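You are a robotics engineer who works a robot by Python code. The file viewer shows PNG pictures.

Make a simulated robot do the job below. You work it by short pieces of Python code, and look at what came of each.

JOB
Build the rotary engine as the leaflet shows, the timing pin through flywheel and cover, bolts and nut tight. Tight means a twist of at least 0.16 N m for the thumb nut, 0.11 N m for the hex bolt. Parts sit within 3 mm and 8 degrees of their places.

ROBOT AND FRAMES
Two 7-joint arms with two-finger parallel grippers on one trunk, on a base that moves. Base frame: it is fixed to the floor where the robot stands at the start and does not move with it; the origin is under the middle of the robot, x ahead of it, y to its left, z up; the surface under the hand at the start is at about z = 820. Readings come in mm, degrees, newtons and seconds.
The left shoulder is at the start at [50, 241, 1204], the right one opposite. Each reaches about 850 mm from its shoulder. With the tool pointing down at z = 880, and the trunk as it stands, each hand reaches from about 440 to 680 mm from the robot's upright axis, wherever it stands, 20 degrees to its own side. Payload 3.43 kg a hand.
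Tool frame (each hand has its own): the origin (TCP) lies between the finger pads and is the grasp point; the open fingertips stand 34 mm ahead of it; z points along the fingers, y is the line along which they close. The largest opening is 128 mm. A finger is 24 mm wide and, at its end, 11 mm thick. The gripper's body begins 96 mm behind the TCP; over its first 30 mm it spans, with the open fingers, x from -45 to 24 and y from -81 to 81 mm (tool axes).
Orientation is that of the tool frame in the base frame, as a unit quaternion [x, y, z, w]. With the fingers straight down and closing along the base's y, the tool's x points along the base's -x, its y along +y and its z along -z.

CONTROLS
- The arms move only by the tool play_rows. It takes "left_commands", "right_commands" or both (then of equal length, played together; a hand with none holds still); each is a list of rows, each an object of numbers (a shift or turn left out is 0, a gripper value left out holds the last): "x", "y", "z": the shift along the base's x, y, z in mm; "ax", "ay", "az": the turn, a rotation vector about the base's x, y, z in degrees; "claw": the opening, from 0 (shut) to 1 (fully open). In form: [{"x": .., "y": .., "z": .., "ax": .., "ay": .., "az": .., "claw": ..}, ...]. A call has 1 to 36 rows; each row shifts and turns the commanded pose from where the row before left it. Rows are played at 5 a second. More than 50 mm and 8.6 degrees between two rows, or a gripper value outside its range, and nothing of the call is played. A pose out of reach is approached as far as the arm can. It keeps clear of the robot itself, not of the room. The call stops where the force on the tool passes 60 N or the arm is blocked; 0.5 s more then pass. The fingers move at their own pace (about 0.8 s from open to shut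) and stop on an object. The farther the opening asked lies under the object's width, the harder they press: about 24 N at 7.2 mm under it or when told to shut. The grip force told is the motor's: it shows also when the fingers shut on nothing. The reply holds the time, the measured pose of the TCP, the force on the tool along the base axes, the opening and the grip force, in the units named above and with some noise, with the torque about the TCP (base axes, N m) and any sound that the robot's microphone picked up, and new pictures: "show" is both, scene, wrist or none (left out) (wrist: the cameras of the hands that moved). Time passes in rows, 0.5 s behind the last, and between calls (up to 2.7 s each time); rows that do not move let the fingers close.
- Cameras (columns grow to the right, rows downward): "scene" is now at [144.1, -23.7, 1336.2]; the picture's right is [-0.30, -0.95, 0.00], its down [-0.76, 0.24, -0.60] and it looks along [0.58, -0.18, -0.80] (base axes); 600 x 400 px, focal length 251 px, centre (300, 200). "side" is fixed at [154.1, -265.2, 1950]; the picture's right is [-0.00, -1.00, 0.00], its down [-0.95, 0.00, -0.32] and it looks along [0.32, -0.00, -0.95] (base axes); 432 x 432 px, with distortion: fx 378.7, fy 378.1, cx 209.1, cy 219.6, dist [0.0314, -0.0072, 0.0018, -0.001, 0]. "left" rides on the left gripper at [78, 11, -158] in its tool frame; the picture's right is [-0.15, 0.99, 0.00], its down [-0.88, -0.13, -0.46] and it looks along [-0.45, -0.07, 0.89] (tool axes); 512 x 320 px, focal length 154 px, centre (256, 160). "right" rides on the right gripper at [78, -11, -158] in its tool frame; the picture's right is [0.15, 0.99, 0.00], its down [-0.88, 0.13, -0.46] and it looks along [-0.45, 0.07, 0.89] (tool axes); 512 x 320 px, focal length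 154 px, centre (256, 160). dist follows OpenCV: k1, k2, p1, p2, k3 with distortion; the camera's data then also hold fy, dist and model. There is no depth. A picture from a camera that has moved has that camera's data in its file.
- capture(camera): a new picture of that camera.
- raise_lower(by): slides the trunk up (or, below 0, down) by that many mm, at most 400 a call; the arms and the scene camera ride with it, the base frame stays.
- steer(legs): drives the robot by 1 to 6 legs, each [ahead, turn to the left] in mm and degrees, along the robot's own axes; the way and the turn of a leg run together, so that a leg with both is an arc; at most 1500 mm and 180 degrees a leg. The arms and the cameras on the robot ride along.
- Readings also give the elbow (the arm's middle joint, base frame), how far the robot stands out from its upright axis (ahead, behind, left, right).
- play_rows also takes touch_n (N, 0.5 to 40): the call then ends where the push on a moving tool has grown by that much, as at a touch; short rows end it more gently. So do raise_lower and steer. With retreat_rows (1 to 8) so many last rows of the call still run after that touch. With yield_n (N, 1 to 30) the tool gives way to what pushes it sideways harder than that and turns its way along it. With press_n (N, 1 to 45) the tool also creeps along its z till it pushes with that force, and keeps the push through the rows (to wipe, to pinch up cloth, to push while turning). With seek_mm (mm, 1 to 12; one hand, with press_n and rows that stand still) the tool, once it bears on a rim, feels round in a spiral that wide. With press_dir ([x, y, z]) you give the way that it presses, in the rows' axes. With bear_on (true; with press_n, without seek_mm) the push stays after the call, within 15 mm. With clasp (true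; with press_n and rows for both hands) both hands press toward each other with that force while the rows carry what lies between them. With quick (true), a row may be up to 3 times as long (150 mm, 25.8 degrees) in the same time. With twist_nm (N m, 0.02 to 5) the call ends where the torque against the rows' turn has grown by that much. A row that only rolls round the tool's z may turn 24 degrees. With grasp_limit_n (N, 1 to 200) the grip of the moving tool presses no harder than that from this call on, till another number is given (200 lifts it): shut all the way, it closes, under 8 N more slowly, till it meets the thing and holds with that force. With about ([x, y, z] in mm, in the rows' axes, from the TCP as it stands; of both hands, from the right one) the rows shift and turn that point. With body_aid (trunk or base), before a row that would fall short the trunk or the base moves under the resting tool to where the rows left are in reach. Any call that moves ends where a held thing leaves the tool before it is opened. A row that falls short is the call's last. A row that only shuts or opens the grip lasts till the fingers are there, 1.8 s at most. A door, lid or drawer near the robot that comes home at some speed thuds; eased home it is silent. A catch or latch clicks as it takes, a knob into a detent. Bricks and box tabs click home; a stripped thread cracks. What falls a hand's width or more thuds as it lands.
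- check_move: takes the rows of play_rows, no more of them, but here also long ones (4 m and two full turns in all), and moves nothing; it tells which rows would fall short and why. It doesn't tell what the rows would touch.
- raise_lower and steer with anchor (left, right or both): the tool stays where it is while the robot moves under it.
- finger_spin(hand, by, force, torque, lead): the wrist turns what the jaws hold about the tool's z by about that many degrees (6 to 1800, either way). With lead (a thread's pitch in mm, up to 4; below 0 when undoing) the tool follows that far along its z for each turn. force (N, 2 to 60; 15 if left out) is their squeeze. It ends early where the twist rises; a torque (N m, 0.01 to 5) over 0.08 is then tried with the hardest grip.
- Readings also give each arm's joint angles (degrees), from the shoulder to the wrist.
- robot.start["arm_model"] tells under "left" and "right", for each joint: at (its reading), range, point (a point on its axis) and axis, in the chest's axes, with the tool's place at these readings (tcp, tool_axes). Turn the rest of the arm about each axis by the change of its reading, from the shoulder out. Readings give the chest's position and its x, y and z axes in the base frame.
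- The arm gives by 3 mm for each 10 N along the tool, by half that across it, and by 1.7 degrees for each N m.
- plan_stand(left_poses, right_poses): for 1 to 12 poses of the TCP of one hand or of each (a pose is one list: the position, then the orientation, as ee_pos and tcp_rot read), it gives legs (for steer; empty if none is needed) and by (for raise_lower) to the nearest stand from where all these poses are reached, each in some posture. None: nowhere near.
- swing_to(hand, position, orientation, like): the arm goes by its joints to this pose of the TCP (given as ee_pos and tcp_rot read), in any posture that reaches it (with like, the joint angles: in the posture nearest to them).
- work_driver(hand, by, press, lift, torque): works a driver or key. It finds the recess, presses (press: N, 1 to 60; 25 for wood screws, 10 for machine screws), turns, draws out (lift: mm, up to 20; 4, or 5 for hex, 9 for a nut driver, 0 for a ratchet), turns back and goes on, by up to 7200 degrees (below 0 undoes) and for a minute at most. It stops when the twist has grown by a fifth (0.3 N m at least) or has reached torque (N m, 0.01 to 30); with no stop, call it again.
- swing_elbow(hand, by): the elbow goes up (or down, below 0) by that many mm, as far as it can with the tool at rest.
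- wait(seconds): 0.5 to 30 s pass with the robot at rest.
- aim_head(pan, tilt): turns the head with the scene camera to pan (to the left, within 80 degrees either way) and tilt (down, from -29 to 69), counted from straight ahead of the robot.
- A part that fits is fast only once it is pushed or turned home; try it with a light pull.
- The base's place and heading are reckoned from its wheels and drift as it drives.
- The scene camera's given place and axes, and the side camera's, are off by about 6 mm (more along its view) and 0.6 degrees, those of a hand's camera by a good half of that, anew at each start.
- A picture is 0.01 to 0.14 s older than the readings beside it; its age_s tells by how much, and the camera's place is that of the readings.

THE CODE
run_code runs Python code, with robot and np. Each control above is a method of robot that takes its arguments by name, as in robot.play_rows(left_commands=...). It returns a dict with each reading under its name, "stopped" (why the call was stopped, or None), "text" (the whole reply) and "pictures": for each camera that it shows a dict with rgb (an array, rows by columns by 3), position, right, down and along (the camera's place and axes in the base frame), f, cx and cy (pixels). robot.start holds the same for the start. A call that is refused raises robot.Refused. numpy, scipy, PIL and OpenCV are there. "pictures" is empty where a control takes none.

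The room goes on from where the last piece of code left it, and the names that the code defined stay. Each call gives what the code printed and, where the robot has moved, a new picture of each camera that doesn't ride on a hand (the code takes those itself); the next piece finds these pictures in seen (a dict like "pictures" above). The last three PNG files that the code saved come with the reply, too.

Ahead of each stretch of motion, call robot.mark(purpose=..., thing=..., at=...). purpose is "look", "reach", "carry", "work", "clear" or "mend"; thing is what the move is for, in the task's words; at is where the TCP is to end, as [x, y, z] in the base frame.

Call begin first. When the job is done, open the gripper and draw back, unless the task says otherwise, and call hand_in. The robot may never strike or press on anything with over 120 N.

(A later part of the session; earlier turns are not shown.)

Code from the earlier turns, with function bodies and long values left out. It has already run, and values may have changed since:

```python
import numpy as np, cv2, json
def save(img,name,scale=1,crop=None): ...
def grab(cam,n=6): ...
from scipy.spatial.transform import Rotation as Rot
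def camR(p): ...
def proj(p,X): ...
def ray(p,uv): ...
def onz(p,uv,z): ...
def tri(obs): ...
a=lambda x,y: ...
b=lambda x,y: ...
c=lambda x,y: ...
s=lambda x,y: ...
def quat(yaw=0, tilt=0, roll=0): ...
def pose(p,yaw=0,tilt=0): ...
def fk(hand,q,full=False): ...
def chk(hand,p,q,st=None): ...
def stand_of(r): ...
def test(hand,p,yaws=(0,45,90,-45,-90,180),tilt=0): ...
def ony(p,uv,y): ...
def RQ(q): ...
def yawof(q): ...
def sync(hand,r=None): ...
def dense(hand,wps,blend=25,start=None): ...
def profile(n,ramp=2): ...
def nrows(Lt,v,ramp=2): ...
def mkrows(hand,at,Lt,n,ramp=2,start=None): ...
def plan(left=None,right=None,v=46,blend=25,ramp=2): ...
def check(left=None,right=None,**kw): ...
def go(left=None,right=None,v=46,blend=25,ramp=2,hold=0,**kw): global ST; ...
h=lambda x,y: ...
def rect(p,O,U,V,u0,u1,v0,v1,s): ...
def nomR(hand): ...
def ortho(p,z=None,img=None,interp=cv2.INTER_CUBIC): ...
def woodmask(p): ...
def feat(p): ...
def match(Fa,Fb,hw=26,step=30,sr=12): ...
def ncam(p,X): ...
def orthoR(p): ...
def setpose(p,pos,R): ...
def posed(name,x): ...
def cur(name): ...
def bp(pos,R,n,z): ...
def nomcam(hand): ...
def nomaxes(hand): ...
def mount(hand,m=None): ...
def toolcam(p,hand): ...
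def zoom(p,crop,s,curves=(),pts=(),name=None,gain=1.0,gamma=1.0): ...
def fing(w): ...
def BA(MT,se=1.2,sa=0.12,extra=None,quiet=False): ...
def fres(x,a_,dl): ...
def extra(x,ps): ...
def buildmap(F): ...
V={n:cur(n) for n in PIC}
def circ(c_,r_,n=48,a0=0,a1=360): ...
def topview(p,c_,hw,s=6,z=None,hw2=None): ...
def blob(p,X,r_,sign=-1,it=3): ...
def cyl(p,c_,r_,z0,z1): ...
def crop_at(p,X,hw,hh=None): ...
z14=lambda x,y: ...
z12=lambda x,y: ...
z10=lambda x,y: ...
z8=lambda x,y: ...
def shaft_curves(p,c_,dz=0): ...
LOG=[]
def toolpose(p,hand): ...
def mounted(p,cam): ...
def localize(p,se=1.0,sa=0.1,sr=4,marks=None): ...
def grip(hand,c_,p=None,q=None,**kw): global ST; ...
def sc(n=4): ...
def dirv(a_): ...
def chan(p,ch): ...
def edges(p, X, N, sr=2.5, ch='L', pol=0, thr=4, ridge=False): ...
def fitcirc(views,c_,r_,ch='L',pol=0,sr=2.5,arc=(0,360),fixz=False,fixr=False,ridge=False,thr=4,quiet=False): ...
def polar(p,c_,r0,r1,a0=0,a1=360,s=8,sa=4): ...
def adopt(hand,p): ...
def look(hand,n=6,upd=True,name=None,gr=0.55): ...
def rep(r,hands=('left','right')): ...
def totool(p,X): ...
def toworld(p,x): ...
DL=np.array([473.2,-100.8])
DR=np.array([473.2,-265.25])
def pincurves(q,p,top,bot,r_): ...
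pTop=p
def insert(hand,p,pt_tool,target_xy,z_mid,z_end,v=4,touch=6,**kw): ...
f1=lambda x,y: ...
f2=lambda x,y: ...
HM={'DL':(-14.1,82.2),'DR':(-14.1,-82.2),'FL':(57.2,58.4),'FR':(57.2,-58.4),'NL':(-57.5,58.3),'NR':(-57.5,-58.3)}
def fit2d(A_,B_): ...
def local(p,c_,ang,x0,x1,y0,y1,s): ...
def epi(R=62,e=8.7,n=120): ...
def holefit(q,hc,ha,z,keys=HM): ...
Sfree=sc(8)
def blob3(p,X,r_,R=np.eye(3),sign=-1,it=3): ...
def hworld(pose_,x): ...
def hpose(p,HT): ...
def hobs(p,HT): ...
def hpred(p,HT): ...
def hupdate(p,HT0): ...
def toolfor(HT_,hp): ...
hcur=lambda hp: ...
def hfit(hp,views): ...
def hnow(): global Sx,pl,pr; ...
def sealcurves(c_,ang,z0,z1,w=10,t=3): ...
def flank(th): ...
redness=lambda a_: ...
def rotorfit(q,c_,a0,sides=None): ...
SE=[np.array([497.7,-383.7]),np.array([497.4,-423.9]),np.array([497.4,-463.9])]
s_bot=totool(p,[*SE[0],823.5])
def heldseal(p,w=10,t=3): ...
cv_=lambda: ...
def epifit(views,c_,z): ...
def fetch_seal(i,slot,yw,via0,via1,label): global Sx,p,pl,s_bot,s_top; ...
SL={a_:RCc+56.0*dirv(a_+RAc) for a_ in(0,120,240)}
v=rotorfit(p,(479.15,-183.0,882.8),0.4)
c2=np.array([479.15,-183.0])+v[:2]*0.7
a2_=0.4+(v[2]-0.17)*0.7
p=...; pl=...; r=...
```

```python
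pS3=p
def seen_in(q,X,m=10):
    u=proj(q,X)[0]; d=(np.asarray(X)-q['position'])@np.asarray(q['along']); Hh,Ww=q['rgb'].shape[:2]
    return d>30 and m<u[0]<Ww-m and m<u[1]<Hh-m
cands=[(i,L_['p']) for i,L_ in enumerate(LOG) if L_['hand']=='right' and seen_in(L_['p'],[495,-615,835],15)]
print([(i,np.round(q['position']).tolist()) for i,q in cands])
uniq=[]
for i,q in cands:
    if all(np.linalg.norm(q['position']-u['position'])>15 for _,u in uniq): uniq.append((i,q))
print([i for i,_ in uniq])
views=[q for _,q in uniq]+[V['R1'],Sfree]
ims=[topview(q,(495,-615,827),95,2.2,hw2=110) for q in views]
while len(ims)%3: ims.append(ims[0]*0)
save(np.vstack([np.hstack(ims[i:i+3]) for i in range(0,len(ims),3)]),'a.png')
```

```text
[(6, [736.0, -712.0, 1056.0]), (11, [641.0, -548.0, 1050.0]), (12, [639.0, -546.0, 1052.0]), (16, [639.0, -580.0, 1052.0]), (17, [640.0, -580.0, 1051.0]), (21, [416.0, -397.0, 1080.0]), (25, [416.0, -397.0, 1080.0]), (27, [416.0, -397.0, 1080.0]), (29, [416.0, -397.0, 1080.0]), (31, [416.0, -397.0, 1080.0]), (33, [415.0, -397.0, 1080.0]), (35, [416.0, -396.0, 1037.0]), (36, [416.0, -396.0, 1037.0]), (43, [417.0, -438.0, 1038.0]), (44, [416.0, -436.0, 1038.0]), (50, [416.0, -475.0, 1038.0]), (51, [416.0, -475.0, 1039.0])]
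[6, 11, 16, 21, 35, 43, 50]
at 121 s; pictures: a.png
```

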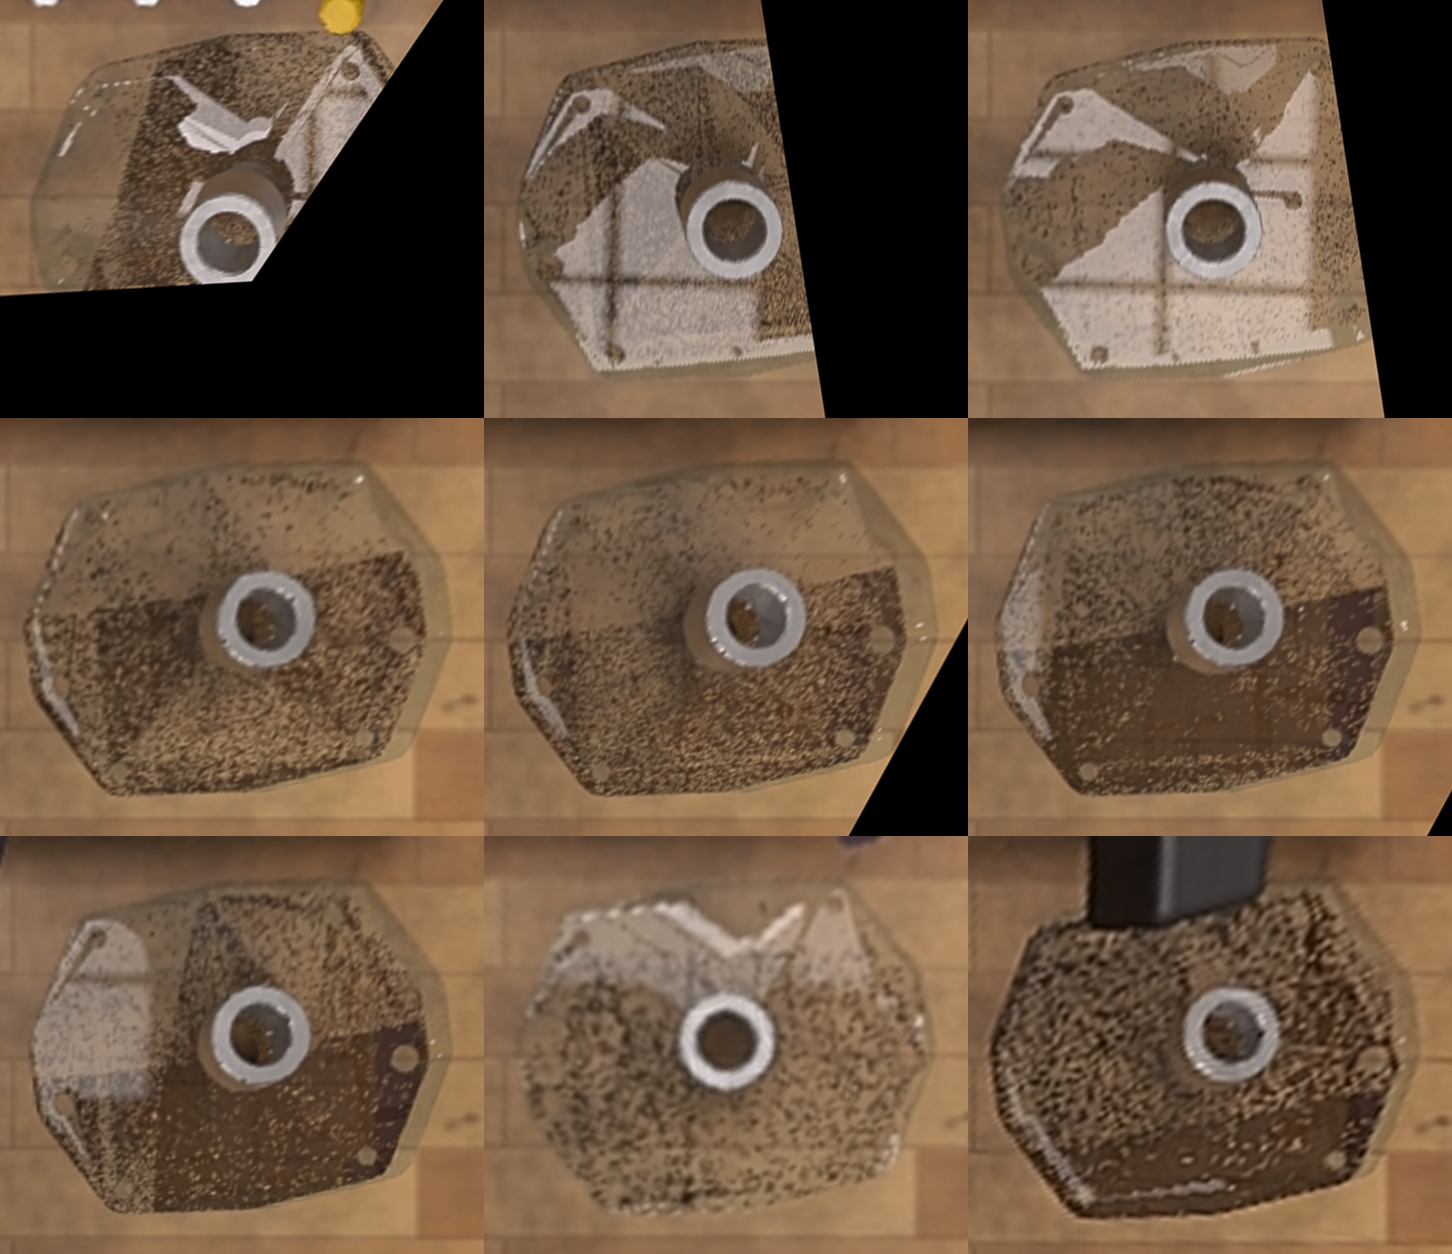

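```python
tv=lambda q,px,py:proj(q,[495+95-py/2.2,-615+110-px/2.2,827])[0]
vw=views
c0,e=tri([(vw[0],tv(vw[0],228,240)),(vw[1],tv(vw[1],734-484,229)),(vw[2],tv(vw[2],1214-968,229)),(vw[3],tv(vw[3],266,618-418)),(vw[6],tv(vw[6],260,1036-836))]); print(c0,e)
vo=fitcirc([vw[1],vw[2],vw[3],vw[5],vw[6]],c0,20,'B',-1); vi=fitcirc([vw[1],vw[2],vw[3],vw[5],vw[6]],c0,14,'B',1)
print('FL',tri([(vw[1],tv(vw[1],581-484,105)),(vw[2],tv(vw[2],1066-968,104)),(vw[6],tv(vw[6],97,940-836))]))
print('NL',tri([(vw[1],tv(vw[1],616-484,354)),(vw[2],tv(vw[2],1100-968,354)),(vw[5],tv(vw[5],1088-968,771-418)),(vw[4],tv(vw[4],600-484,771-418))]))
ims=[topview(q,(494,-613,828),85,4,hw2=105) for q in (vw[2],vw[6],vw[1],vw[5])]
save(np.vstack([np.hstack(ims[:2]),np.hstack(ims[2:])]),'a.png')
```

```text
[ 494.6 -614.6  839.5] [[0.2, -0.4], [-0.1, 0.1], [-0.2, 0.2], [-0.0, -0.2], [-0.0, 0.3]]
circle [494.48, -614.42, 839.95, 20.59] n [60, 59, 60, 60, 59] rms px 0.23
circle [494.48, -614.33, 839.98, 13.46] n [60, 60, 60, 60, 60] rms px 0.23
FL (array([ 542.6, -549.2,  827.1]), [[-0.2, -0.1], [0.0, 0.2], [-0.1, -0.1]])
NL (array([ 428.6, -563.2,  824.1]), [[-2.5, 1.3], [-2.1, 0.9], [-1.8, -1.3], [-3.1, -1.6]])
at 121 s; pictures: a.png
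```

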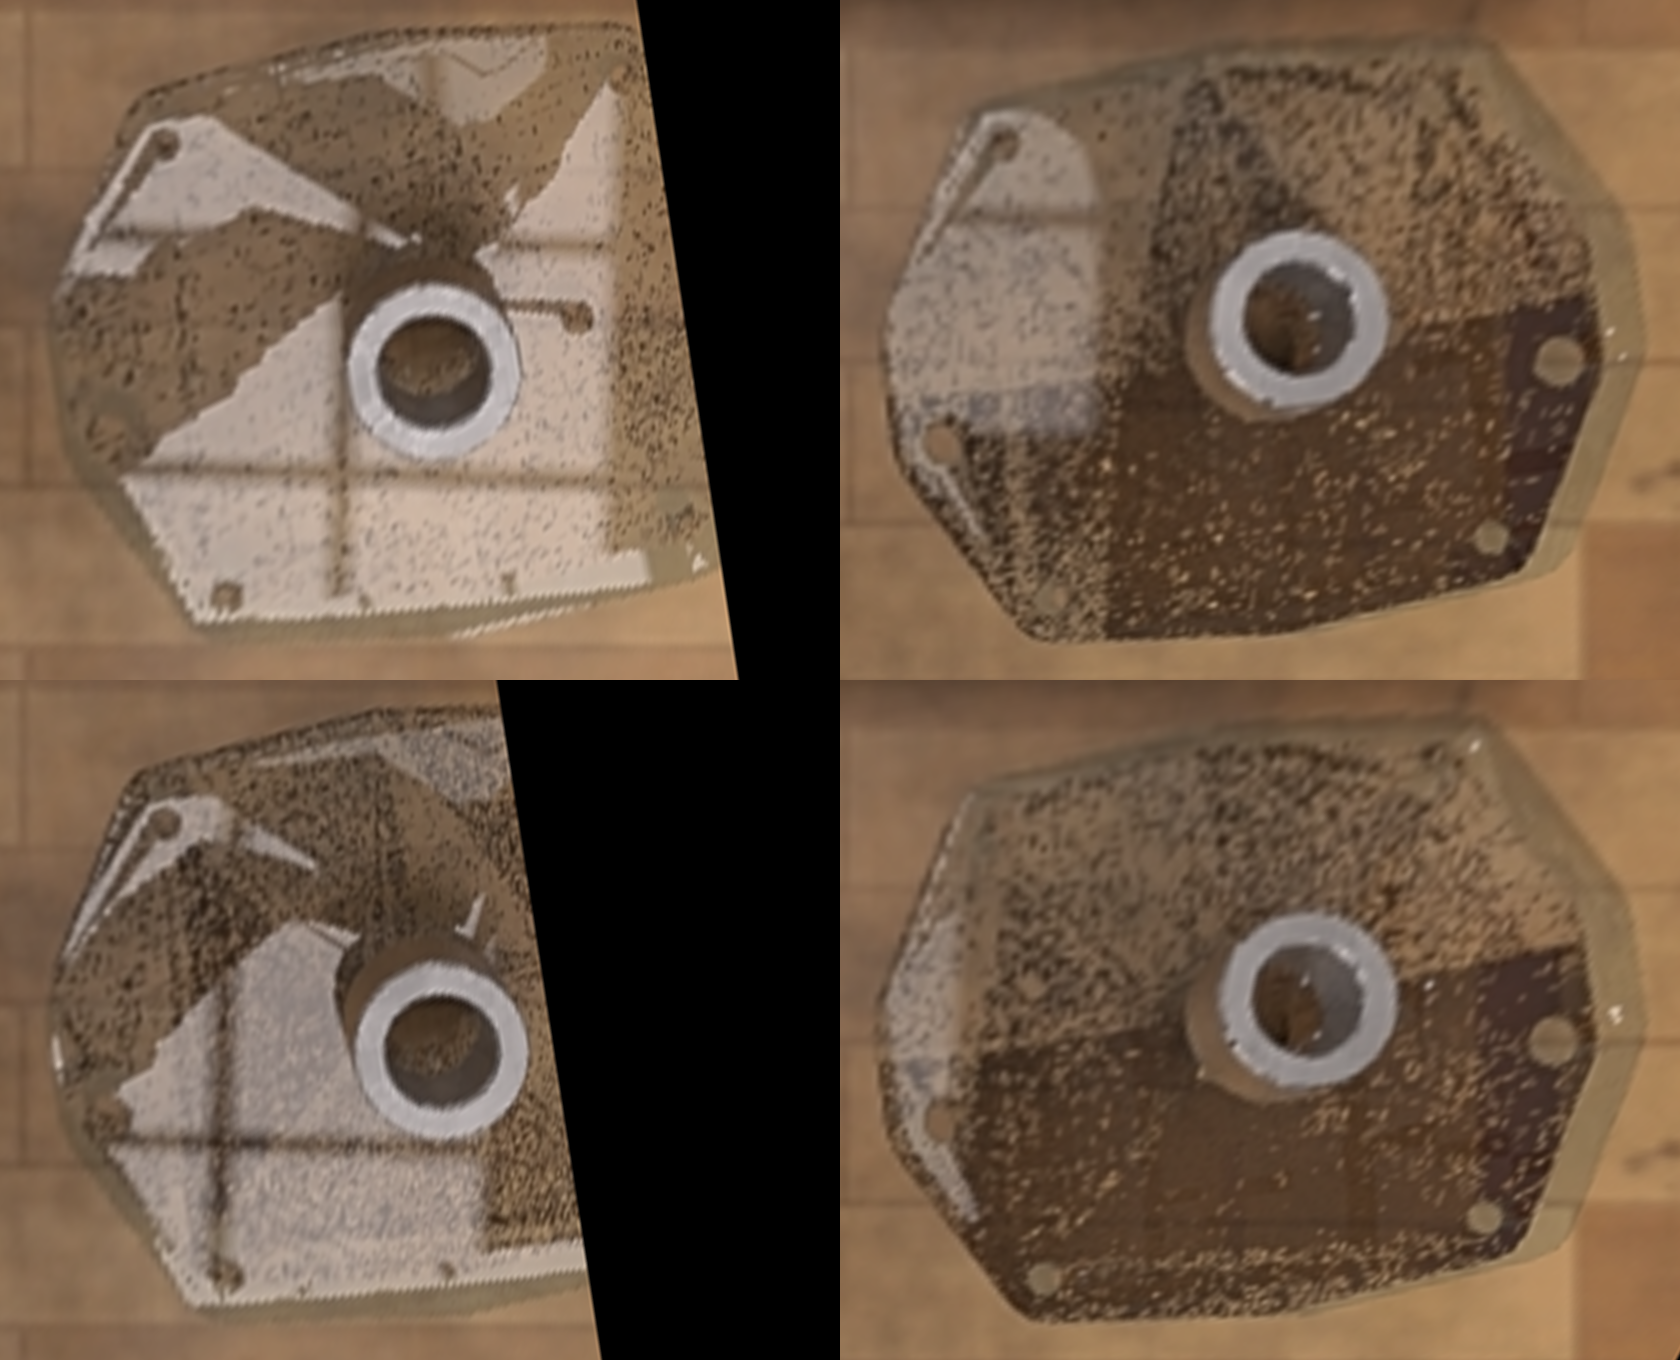

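```python
CV=np.array([494.48,-614.4]); CA=7.7
robot.mark(purpose='reach',thing='cover',at=[*CV,866.3])
W=[([450.7,-134.7,955],quat(120),0.12),([428,-190,962],quat(116),0.12),([440,-300,962],quat(110),0.2),([*CV,950],quat(90+CA),0.47),([*CV,895],quat(90+CA),0.47)]
check(right=W,blend=22)
r=go(right=W,v=44,blend=22,ramp=3,hold=1)
p=look('right',name='r.png'); Sx=sc(8); SnoCover=Sx; pl=look('left',upd=False); plNoCover=pl
def covcurves(c_,a_,z):
    return [circ([*(c_+HM[k][0]*dirv(a_)+HM[k][1]*dirv(a_+90)),z],5.5 if k[0]=='D' else 3.7,24) for k in HM]+[circ([*(c_-38*dirv(a_+90)),z],3.7,24)]
zoom(p,(170,50,350,210),8,covcurves(CV,CA,818.3)+covcurves(CV,CA,828)+[circ([*CV,840],20.5)],name='a.png')
save(np.hstack([topview(q,(487.3,-183,883.2),70,4.5,hw2=85) for q in(Sx,pl)]),'b.png')
```

```text
rows 15
every row is in reach
t 125.2 stopped: None
  right [494.4, -616.9, 894.9] yaw 97.9 lean [0.2 0.2] F [0.0, -0.3, 0.6] T [0.02, 0.03, 0.03] w 59.9 g 0.0 q [73, 103, -90, 124, 84, -73, -63]
look right TCP [495.31, -616.27, 894.69] yaw 97.83 lean [0.19, 0.12] | vs cmd [0.83, -1.87, -0.31] e [-0.5, -1.4, -0.3] sd [0.26, 0.3, 0.16] 78
look left TCP [520.33, 59.97, 959.46] yaw -0.03 lean [0.25, -0.12] | vs cmd [-0.23, -0.54, 0.12] e [0.1, 0.9, -0.3] sd [0.1, 0.09, 0.05] 378
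at 125 s; pictures: scene, side, r.png, a.png, b.png
```

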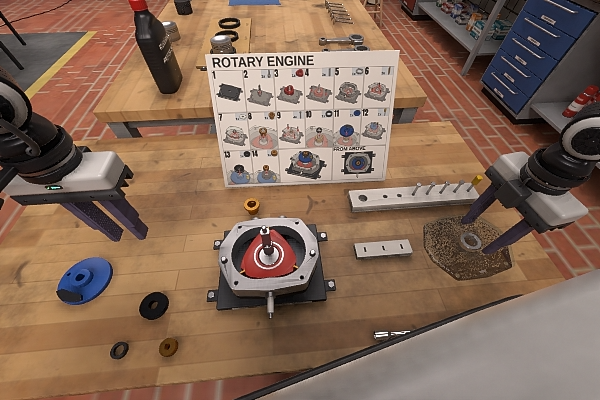

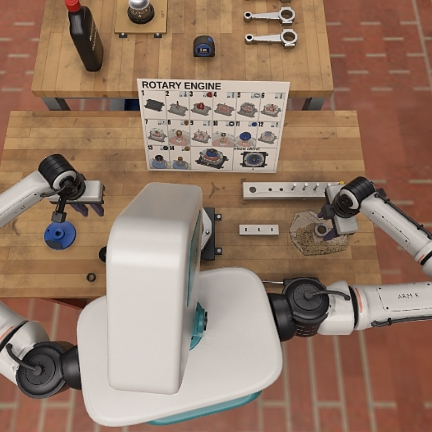

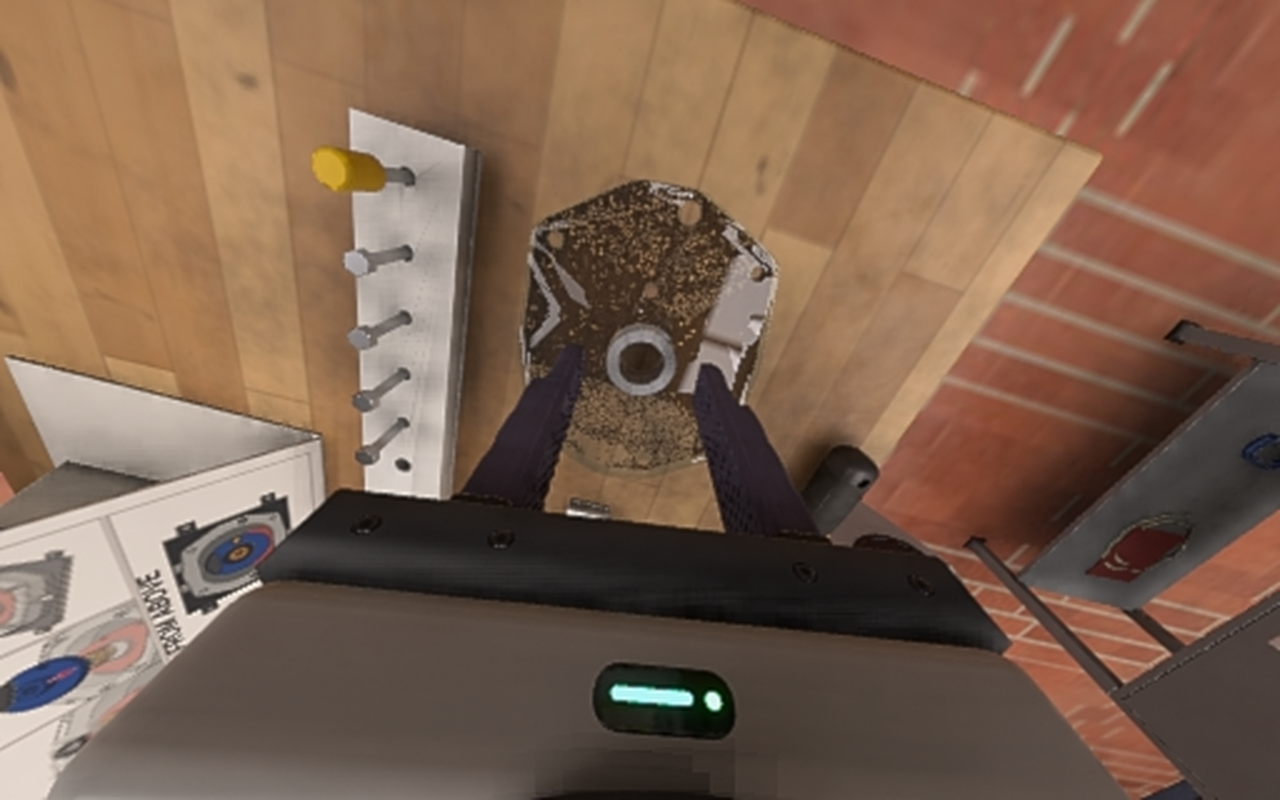

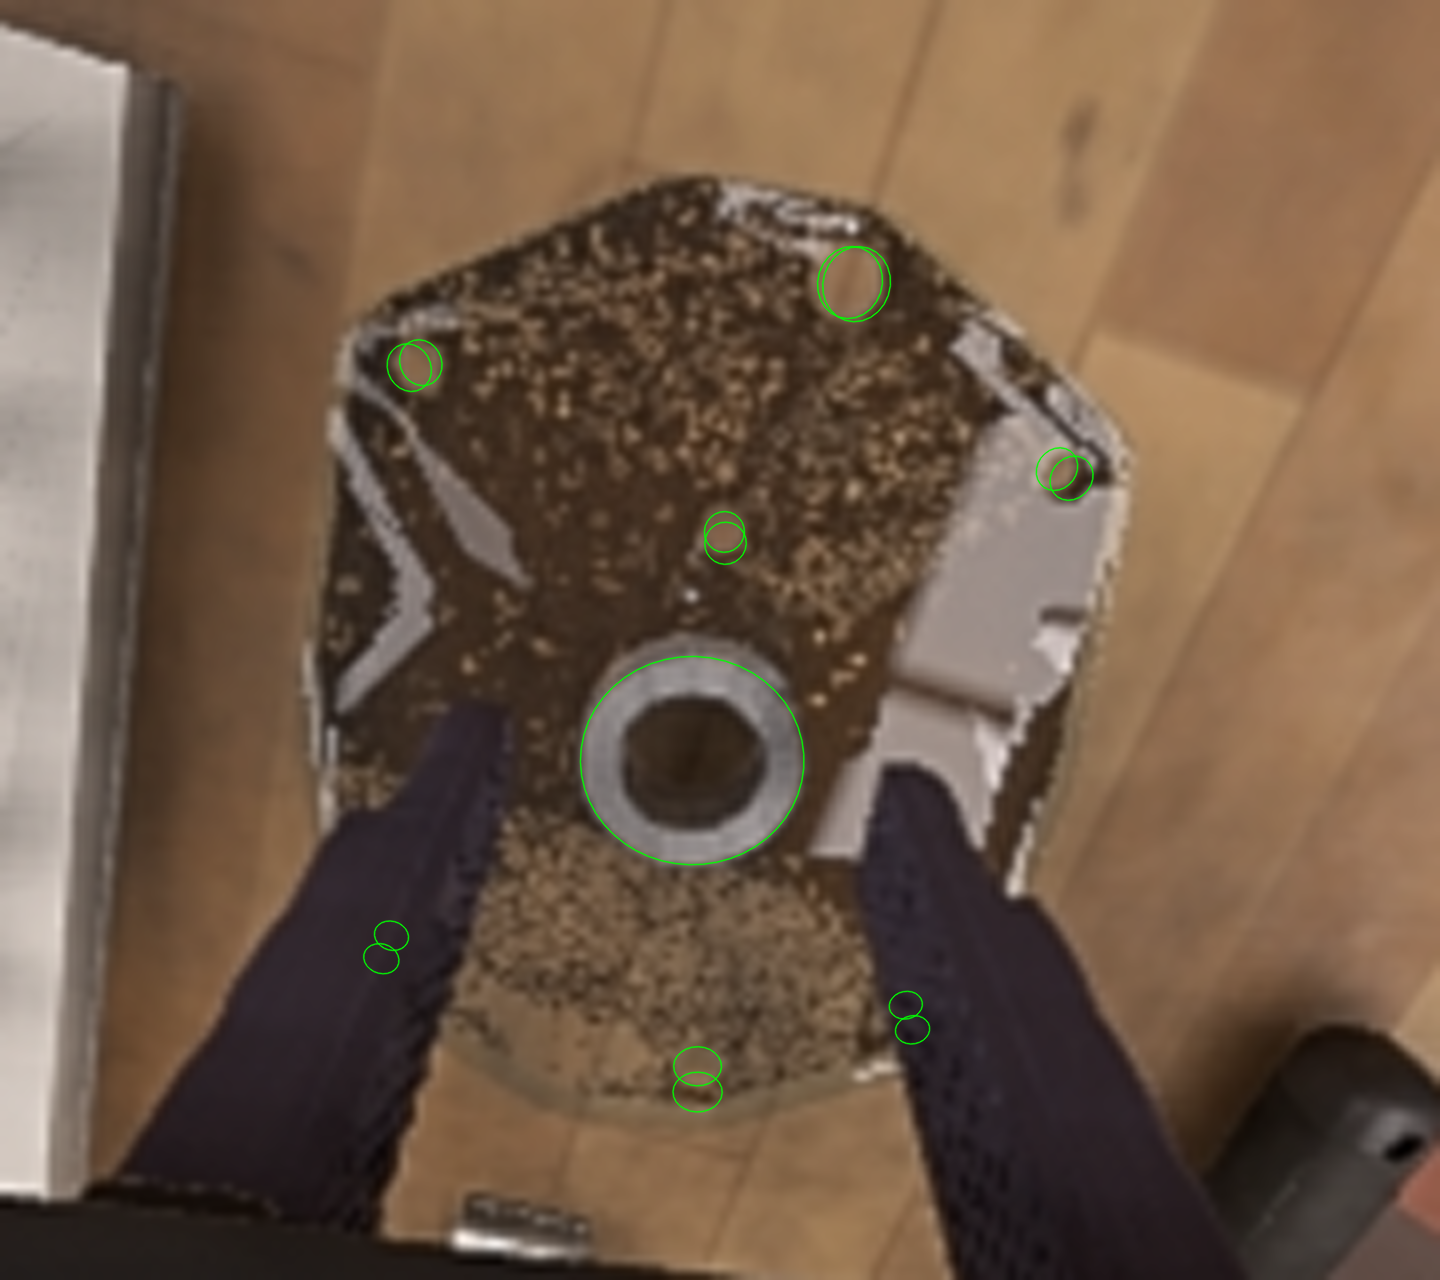

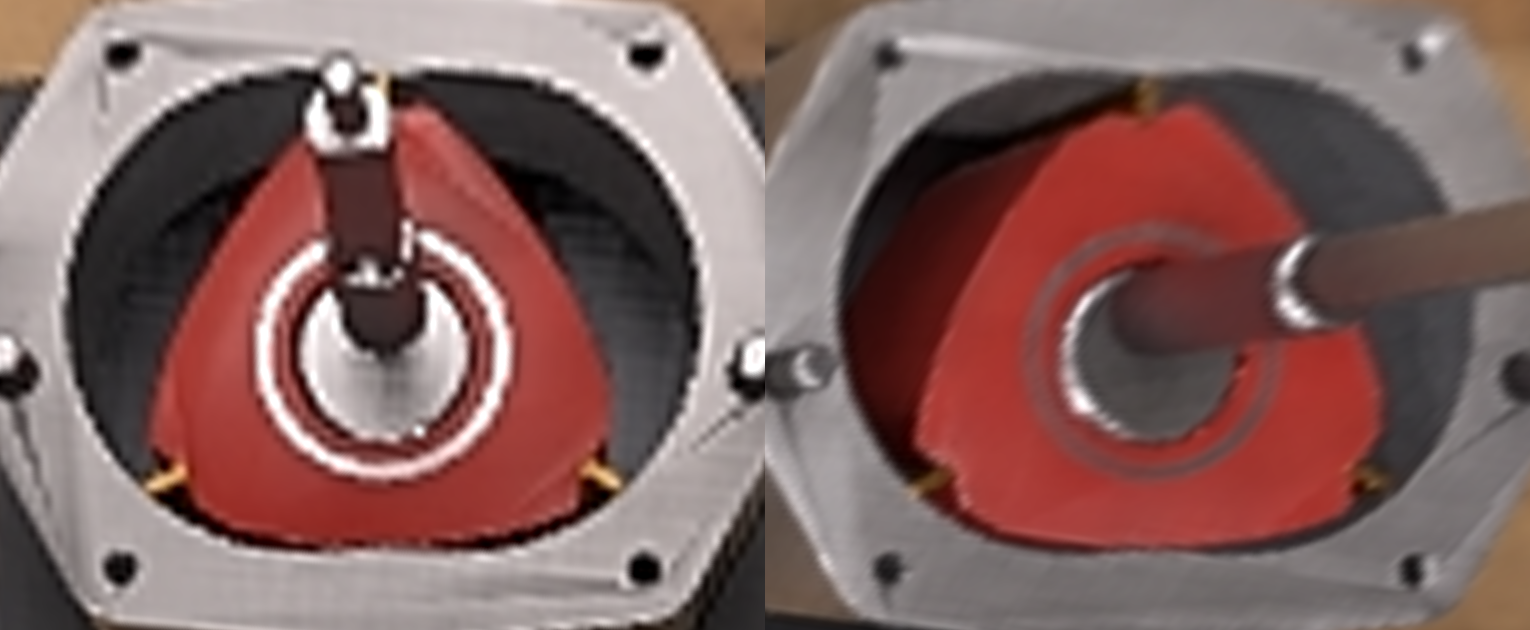

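```python
pCH=p
r=go(right=[([*CV,885],quat(90+CA)),([*CV,866],None,0.42)],v=10,ramp=1)
r=grip('right',0)
p=look('right'); pCG=p
vo=fitcirc([p],[*CV,840],20.5,'B',-1,arc=(20,160)); vi=fitcirc([p],[*CV,840],13.4,'B',1)
zoom(p,(170,40,350,220),7,covcurves(CV,CA,818.3)+[circ([*CV,840],20.5)],name='c.png')
assert 38<r['right_grip_width']<43
CT=(totool(p,[*vi[:2],818.3]),p['TR'].inv()*Rot.from_euler('z',CA,degrees=True)); print(CT[0])
HC=np.array([487.6,-183.15])
Tg,Rg=toolfor(CT,(np.array([*HC,898.0]),Rot.identity())); print(Tg,yawof(Rg))
robot.mark(purpose='carry',thing='cover',at=[*Tg[:2],931.5])
W=[([*p['T'][:2],930],None),([490,-400,1032],Rg),([*Tg[:2],1034],Rg),(Tg,Rg)]
check(right=W,v=32,blend=14,ramp=4)
r=go(right=W,v=32,blend=14,ramp=4,hold=2)
p=look('right',name='r.png'); Sx=sc(6); pl=look('left',upd=False)
cp=hpose(p,CT); print(cp[0],cp[1].as_euler('xyz',degrees=True).round(2).tolist())
ccur=lambda cp,dz=0:[hworld(cp,circ([*HM[k],dz],5.5 if k[0]=='D' else 3.7,24)) for k in HM]+[hworld(cp,circ([0,0,21.7],13.4)),hworld(cp,circ([0,-38,dz],3.7))]
zoom(p,(170,40,350,220),7,ccur(cp),name='a.png')
```

```text
t 126.6 stopped: None
  right [492.7, -614.2, 865.5] yaw 97.7 lean [ 0.1 -0.2] F [0.7, 0.5, -0.5] T [0.01, 0.01, 0.0] w 54.0 g 0.0 q [70, 101, -93, 123, 80, -68, -61]
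t 127.4 stopped: None
  right [492.8, -614.1, 865.6] yaw 97.7 lean [ 0.1 -0.2] F [-0.7, 0.0, -0.3] T [0.07, -0.17, 0.0] w 41.8 g 24.0 q [70, 101, -93, 123, 80, -68, -61]
look right TCP [494.44, -613.88, 865.71] yaw 97.78 lean [0.13, -0.35] | vs cmd [-0.04, 0.52, -0.29] e [-0.1, -0.8, -0.6] sd [0.29, 0.29, 0.15] 66
circle [494.2, -614.36, 840.0, 20.41] n [60] rms px 0.17
circle [494.72, -614.25, 840.0, 13.55] n [60] rms px 0.21
[ 0.1 -0.2 47.4]
[ 487.4 -182.7  945.4] 90.08219973464557
rows 23
every row is in reach
t 132.5 stopped: None
  right [486.0, -182.2, 946.1] yaw 90.2 lean [-0.1 -0.2] F [1.1, 0.3, -2.5] T [0.01, -0.01, -0.01] w 41.8 g 24.3 q [87, 21, -90, 111, 87, -90, 13]
look right TCP [486.96, -181.87, 946.09] yaw 90.10 lean [-0.13, -0.24] | vs cmd [-0.41, 0.87, 0.68] e [0.7, 1.3, 0.4] sd [0.22, 0.23, 0.12] 179
look left TCP [520.51, 60.06, 959.47] yaw -0.01 lean [0.25, -0.12] | vs cmd [-0.05, -0.45, 0.13] e [0.0, 0.8, -0.3] sd [0.11, 0.09, 0.06] 353
[ 487.  -182.2  898.7] [0.12, 0.22, 0.02]
at 133 s; pictures: scene, side, c.png, r.png, a.png
```

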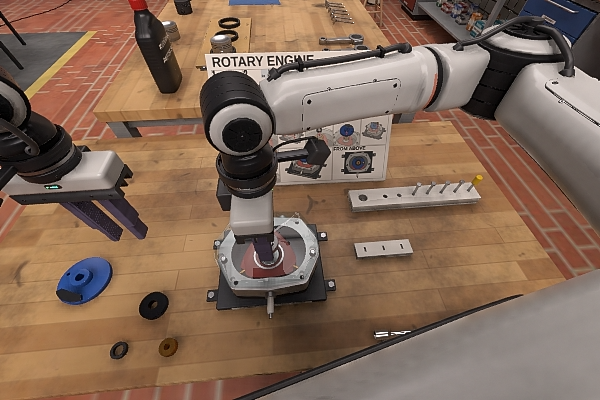

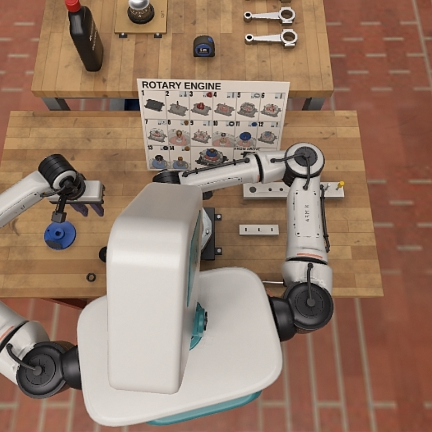

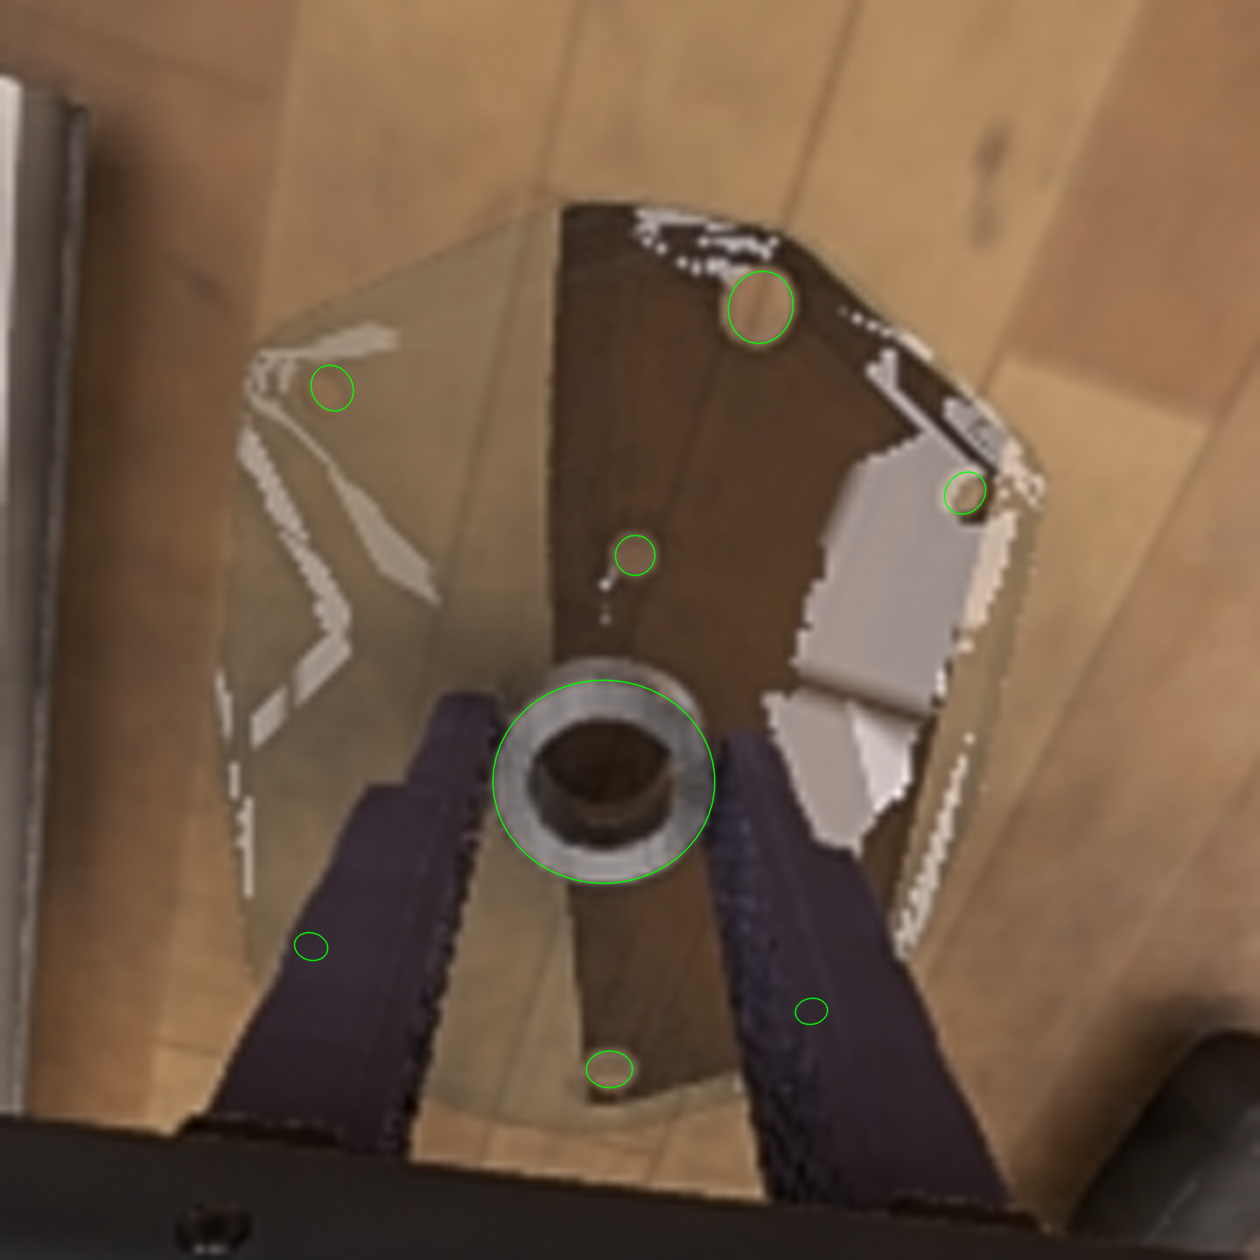

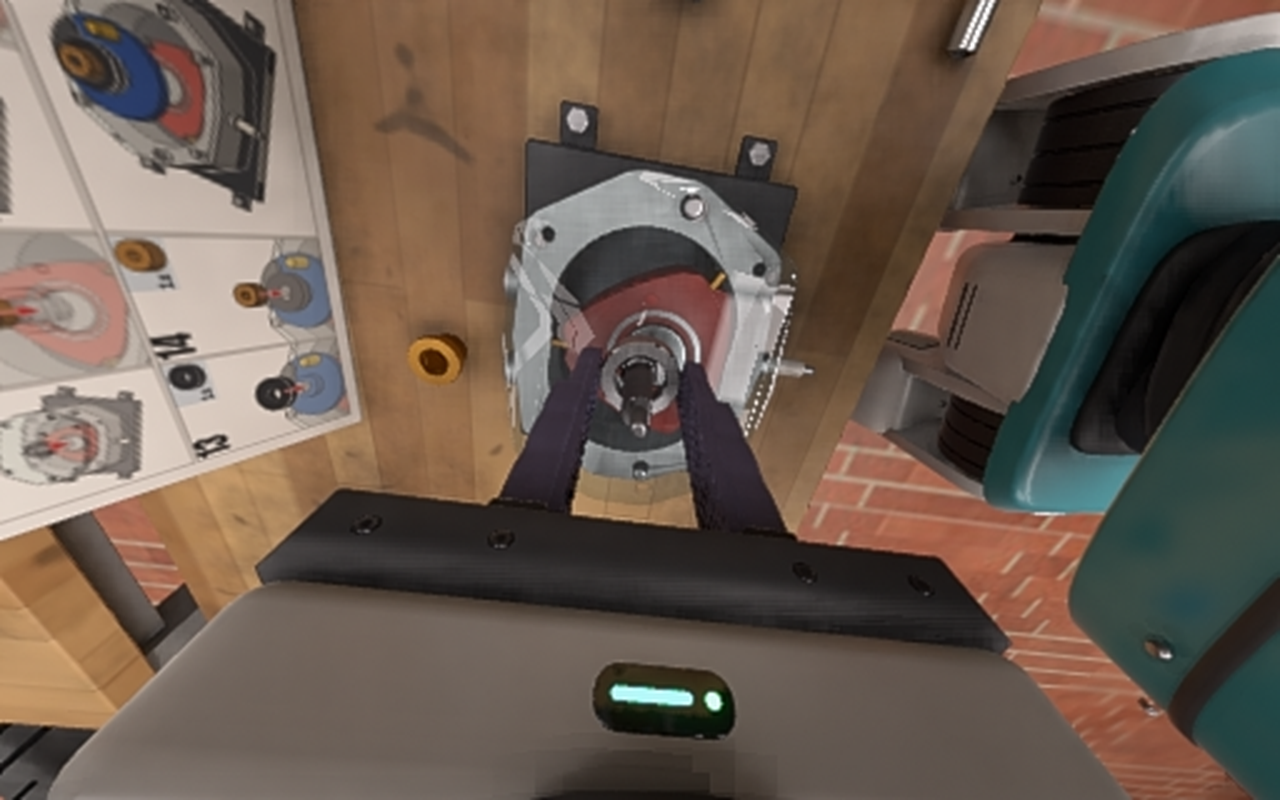

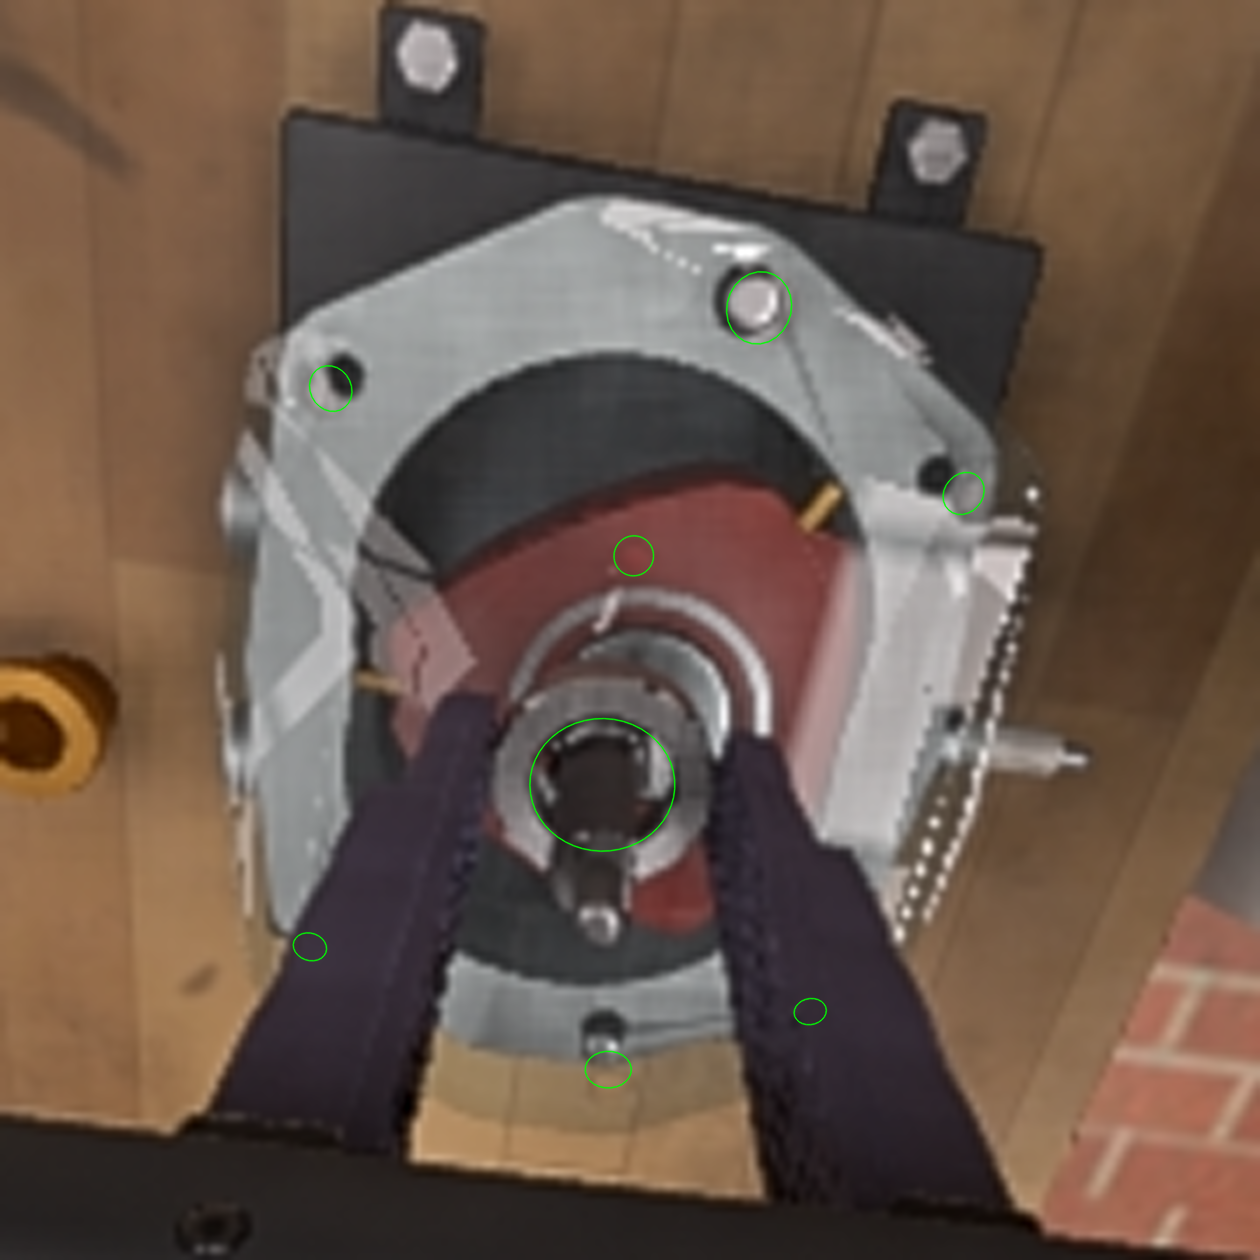

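```python
hd={}
for k in('DR','DL'):
    X0=np.r_[CV+HM[k][0]*dirv(CA)+HM[k][1]*dirv(CA+90),818.3]; X=onz(pCG,blob(pCG,X0,5.5,sign=1),818.3); print(k,'hole vs model',(X-X0).round(2).tolist())
    hd[k]=toworld(p,totool(pCG,X if k=='DR' else X0*0.5+X*0.5))
dt={'DR':onz(p,blob(p,[*DR,892.8],4,sign=1),892.8)}
print('dowel tops',dt,tri([(q,blob(q,[*DL,892.8],4,sign=1)) for q in(SnoCover,pS3)]),tri([(q,blob(q,[*DR,892.8],4,sign=1)) for q in(SnoCover,pS3)]))
print('holes',{k:v.round(2).tolist() for k,v in hd.items()})
tgt=np.array([[473.55,-265.4],[473.55,-100.9]]); cur_=np.array([hd['DR'][:2],hd['DL'][:2]])
sh=(tgt-cur_).mean(0); da=-np.degrees(((tgt-cur_)[1,0]-(tgt-cur_)[0,0])/164.4); print(sh,da)
tg=p['T'][:2]+sh
r=go(right=[([*tg,943],None),([*tg,926],None)],v=2.5,ramp=1,blend=0,touch_n=9)
p=look('right',upd=False); cp=hpose(p,CT); print(cp[0],cp[1].as_euler('xyz',degrees=True).round(2).tolist())
zoom(p,(170,40,350,220),7,ccur(cp),name='a.png')
```

```text
DR hole vs model [1.04, -0.7, 0.0]
DL hole vs model [1.12, 0.43, 0.0]
dowel tops {'DR': array([ 472.6, -265.2,  892.8])} (array([ 473.6, -102.2,  894.4]), [[0.4, 0.2], [-0.5, 0.3]]) (array([ 473.4, -264.9,  893.7]), [[-0.1, 0.0], [0.1, -0.2]])
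holes {'DR': [473.61, -265.33, 898.55], 'DL': [473.21, -99.95, 898.91]}
[ 0.1 -0.5] -0.13981945068082355
t 135.1 stopped: stopped in row 10 (right hand): the force on the tool changed by as much as was asked; the commanded pose now lies on the row's line, as far along as the tool got
  right [487.1, -182.8, 931.8] yaw 90.0 lean [ 0.  -0.3] F [0.3, 0.5, -2.4] T [-0.02, -0.08, -0.02] w 41.8 g 23.3 q [85, 21, -92, 111, 85, -89, 13]
look right TCP [487.43, -182.66, 932.12] yaw 90.01 lean [-0.02, -0.31] | vs cmd [0.33, 0.14, 0.32] e [0.5, -0.2, 0.0] sd [0.21, 0.22, 0.11] 174
[ 487.6 -183.   884.7] [0.06, 0.1, -0.07]
at 135 s; pictures: scene, side, a.png
```

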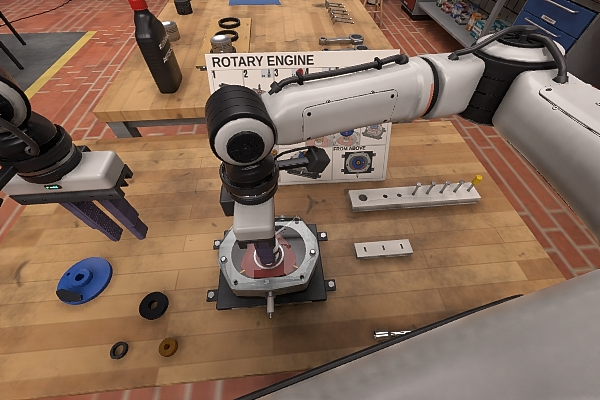

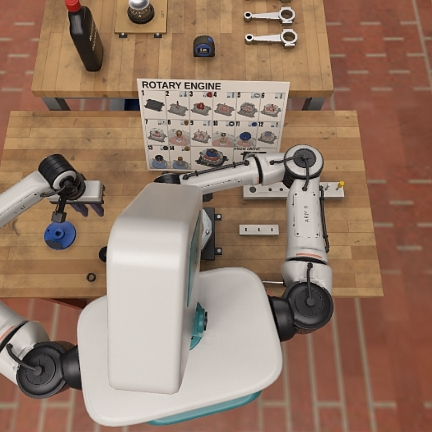

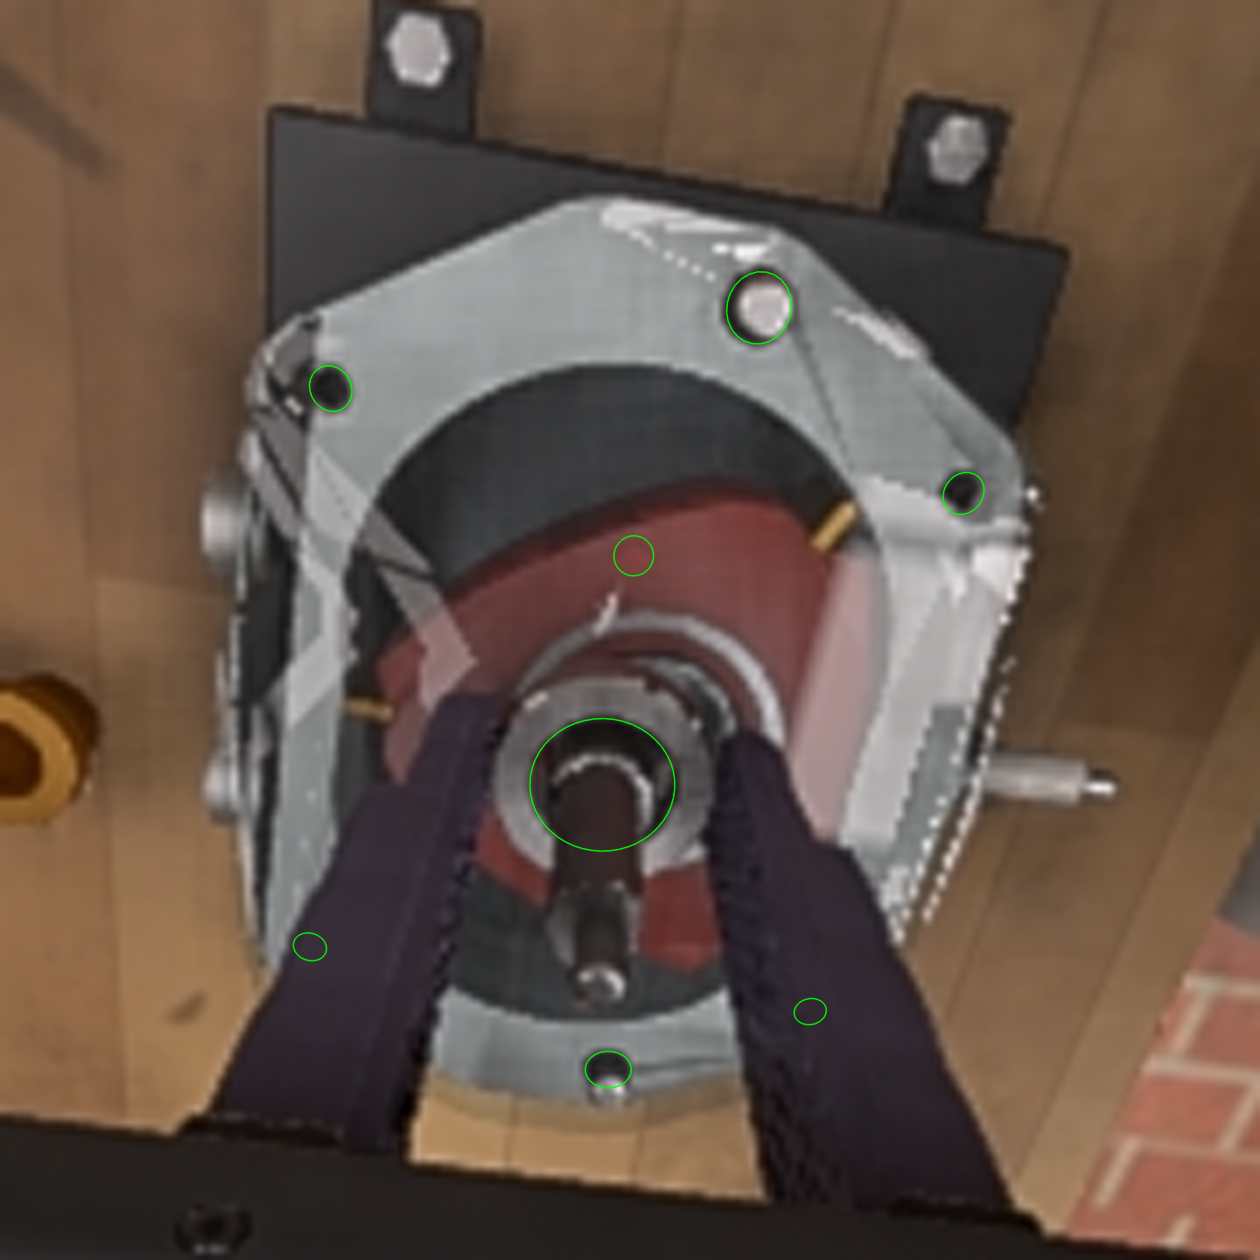

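```python
pCov=p
bv=[pTop,pS3,pCov,SnoCover,plNoCover,LOG[7]['p']]
c0,e=tri([(pTop,(383/2.5,236/2.5)),(pS3,(368/2.5,117/2.5)),(SnoCover,(251.5,204.5))]); print(c0,e)
yel=lambda a_:a_[...,0]
bo=fitcirc([pTop,pS3,SnoCover,pCov],c0,17,lambda a_:a_[...,0]-a_[...,2],-1,sr=2); bi=fitcirc([pTop,pS3,SnoCover,pCov],c0,10,'R',1)
BU=bi[:3]
def bushc(q,c_=None): 
    c_=BU if c_ is None else c_
    return cyl(q,c_,17,c_[2]-5,c_[2])+cyl(q,c_,13,c_[2]-28,c_[2]-5)+[circ(c_,10),circ([c_[0],c_[1],c_[2]-28],13)]
ims=[zoom(q,crop_at(q,BU-[0,0,10],24),9,c_) for c_ in ((),) for q in (pS3,SnoCover,LOG[7]['p'])]
ims2=[zoom(q,crop_at(q,BU-[0,0,10],24),9,bushc(q)) for q in (pS3,SnoCover,LOG[7]['p'])]
save(np.vstack([np.hstack(ims),np.hstack(ims2)]),'a.png')
```

```text
[ 634.1 -139.9  837.9] [[0.3, 0.4], [-0.1, -0.2], [0.2, -0.0]]
circle [629.68, -141.04, 845.25, 17.93] n [60, 60, 60, 60] rms px 0.17
circle [629.43, -141.08, 846.14, 10.21] n [60, 60, 60, 60] rms px 0.14
at 135 s; pictures: a.png
```

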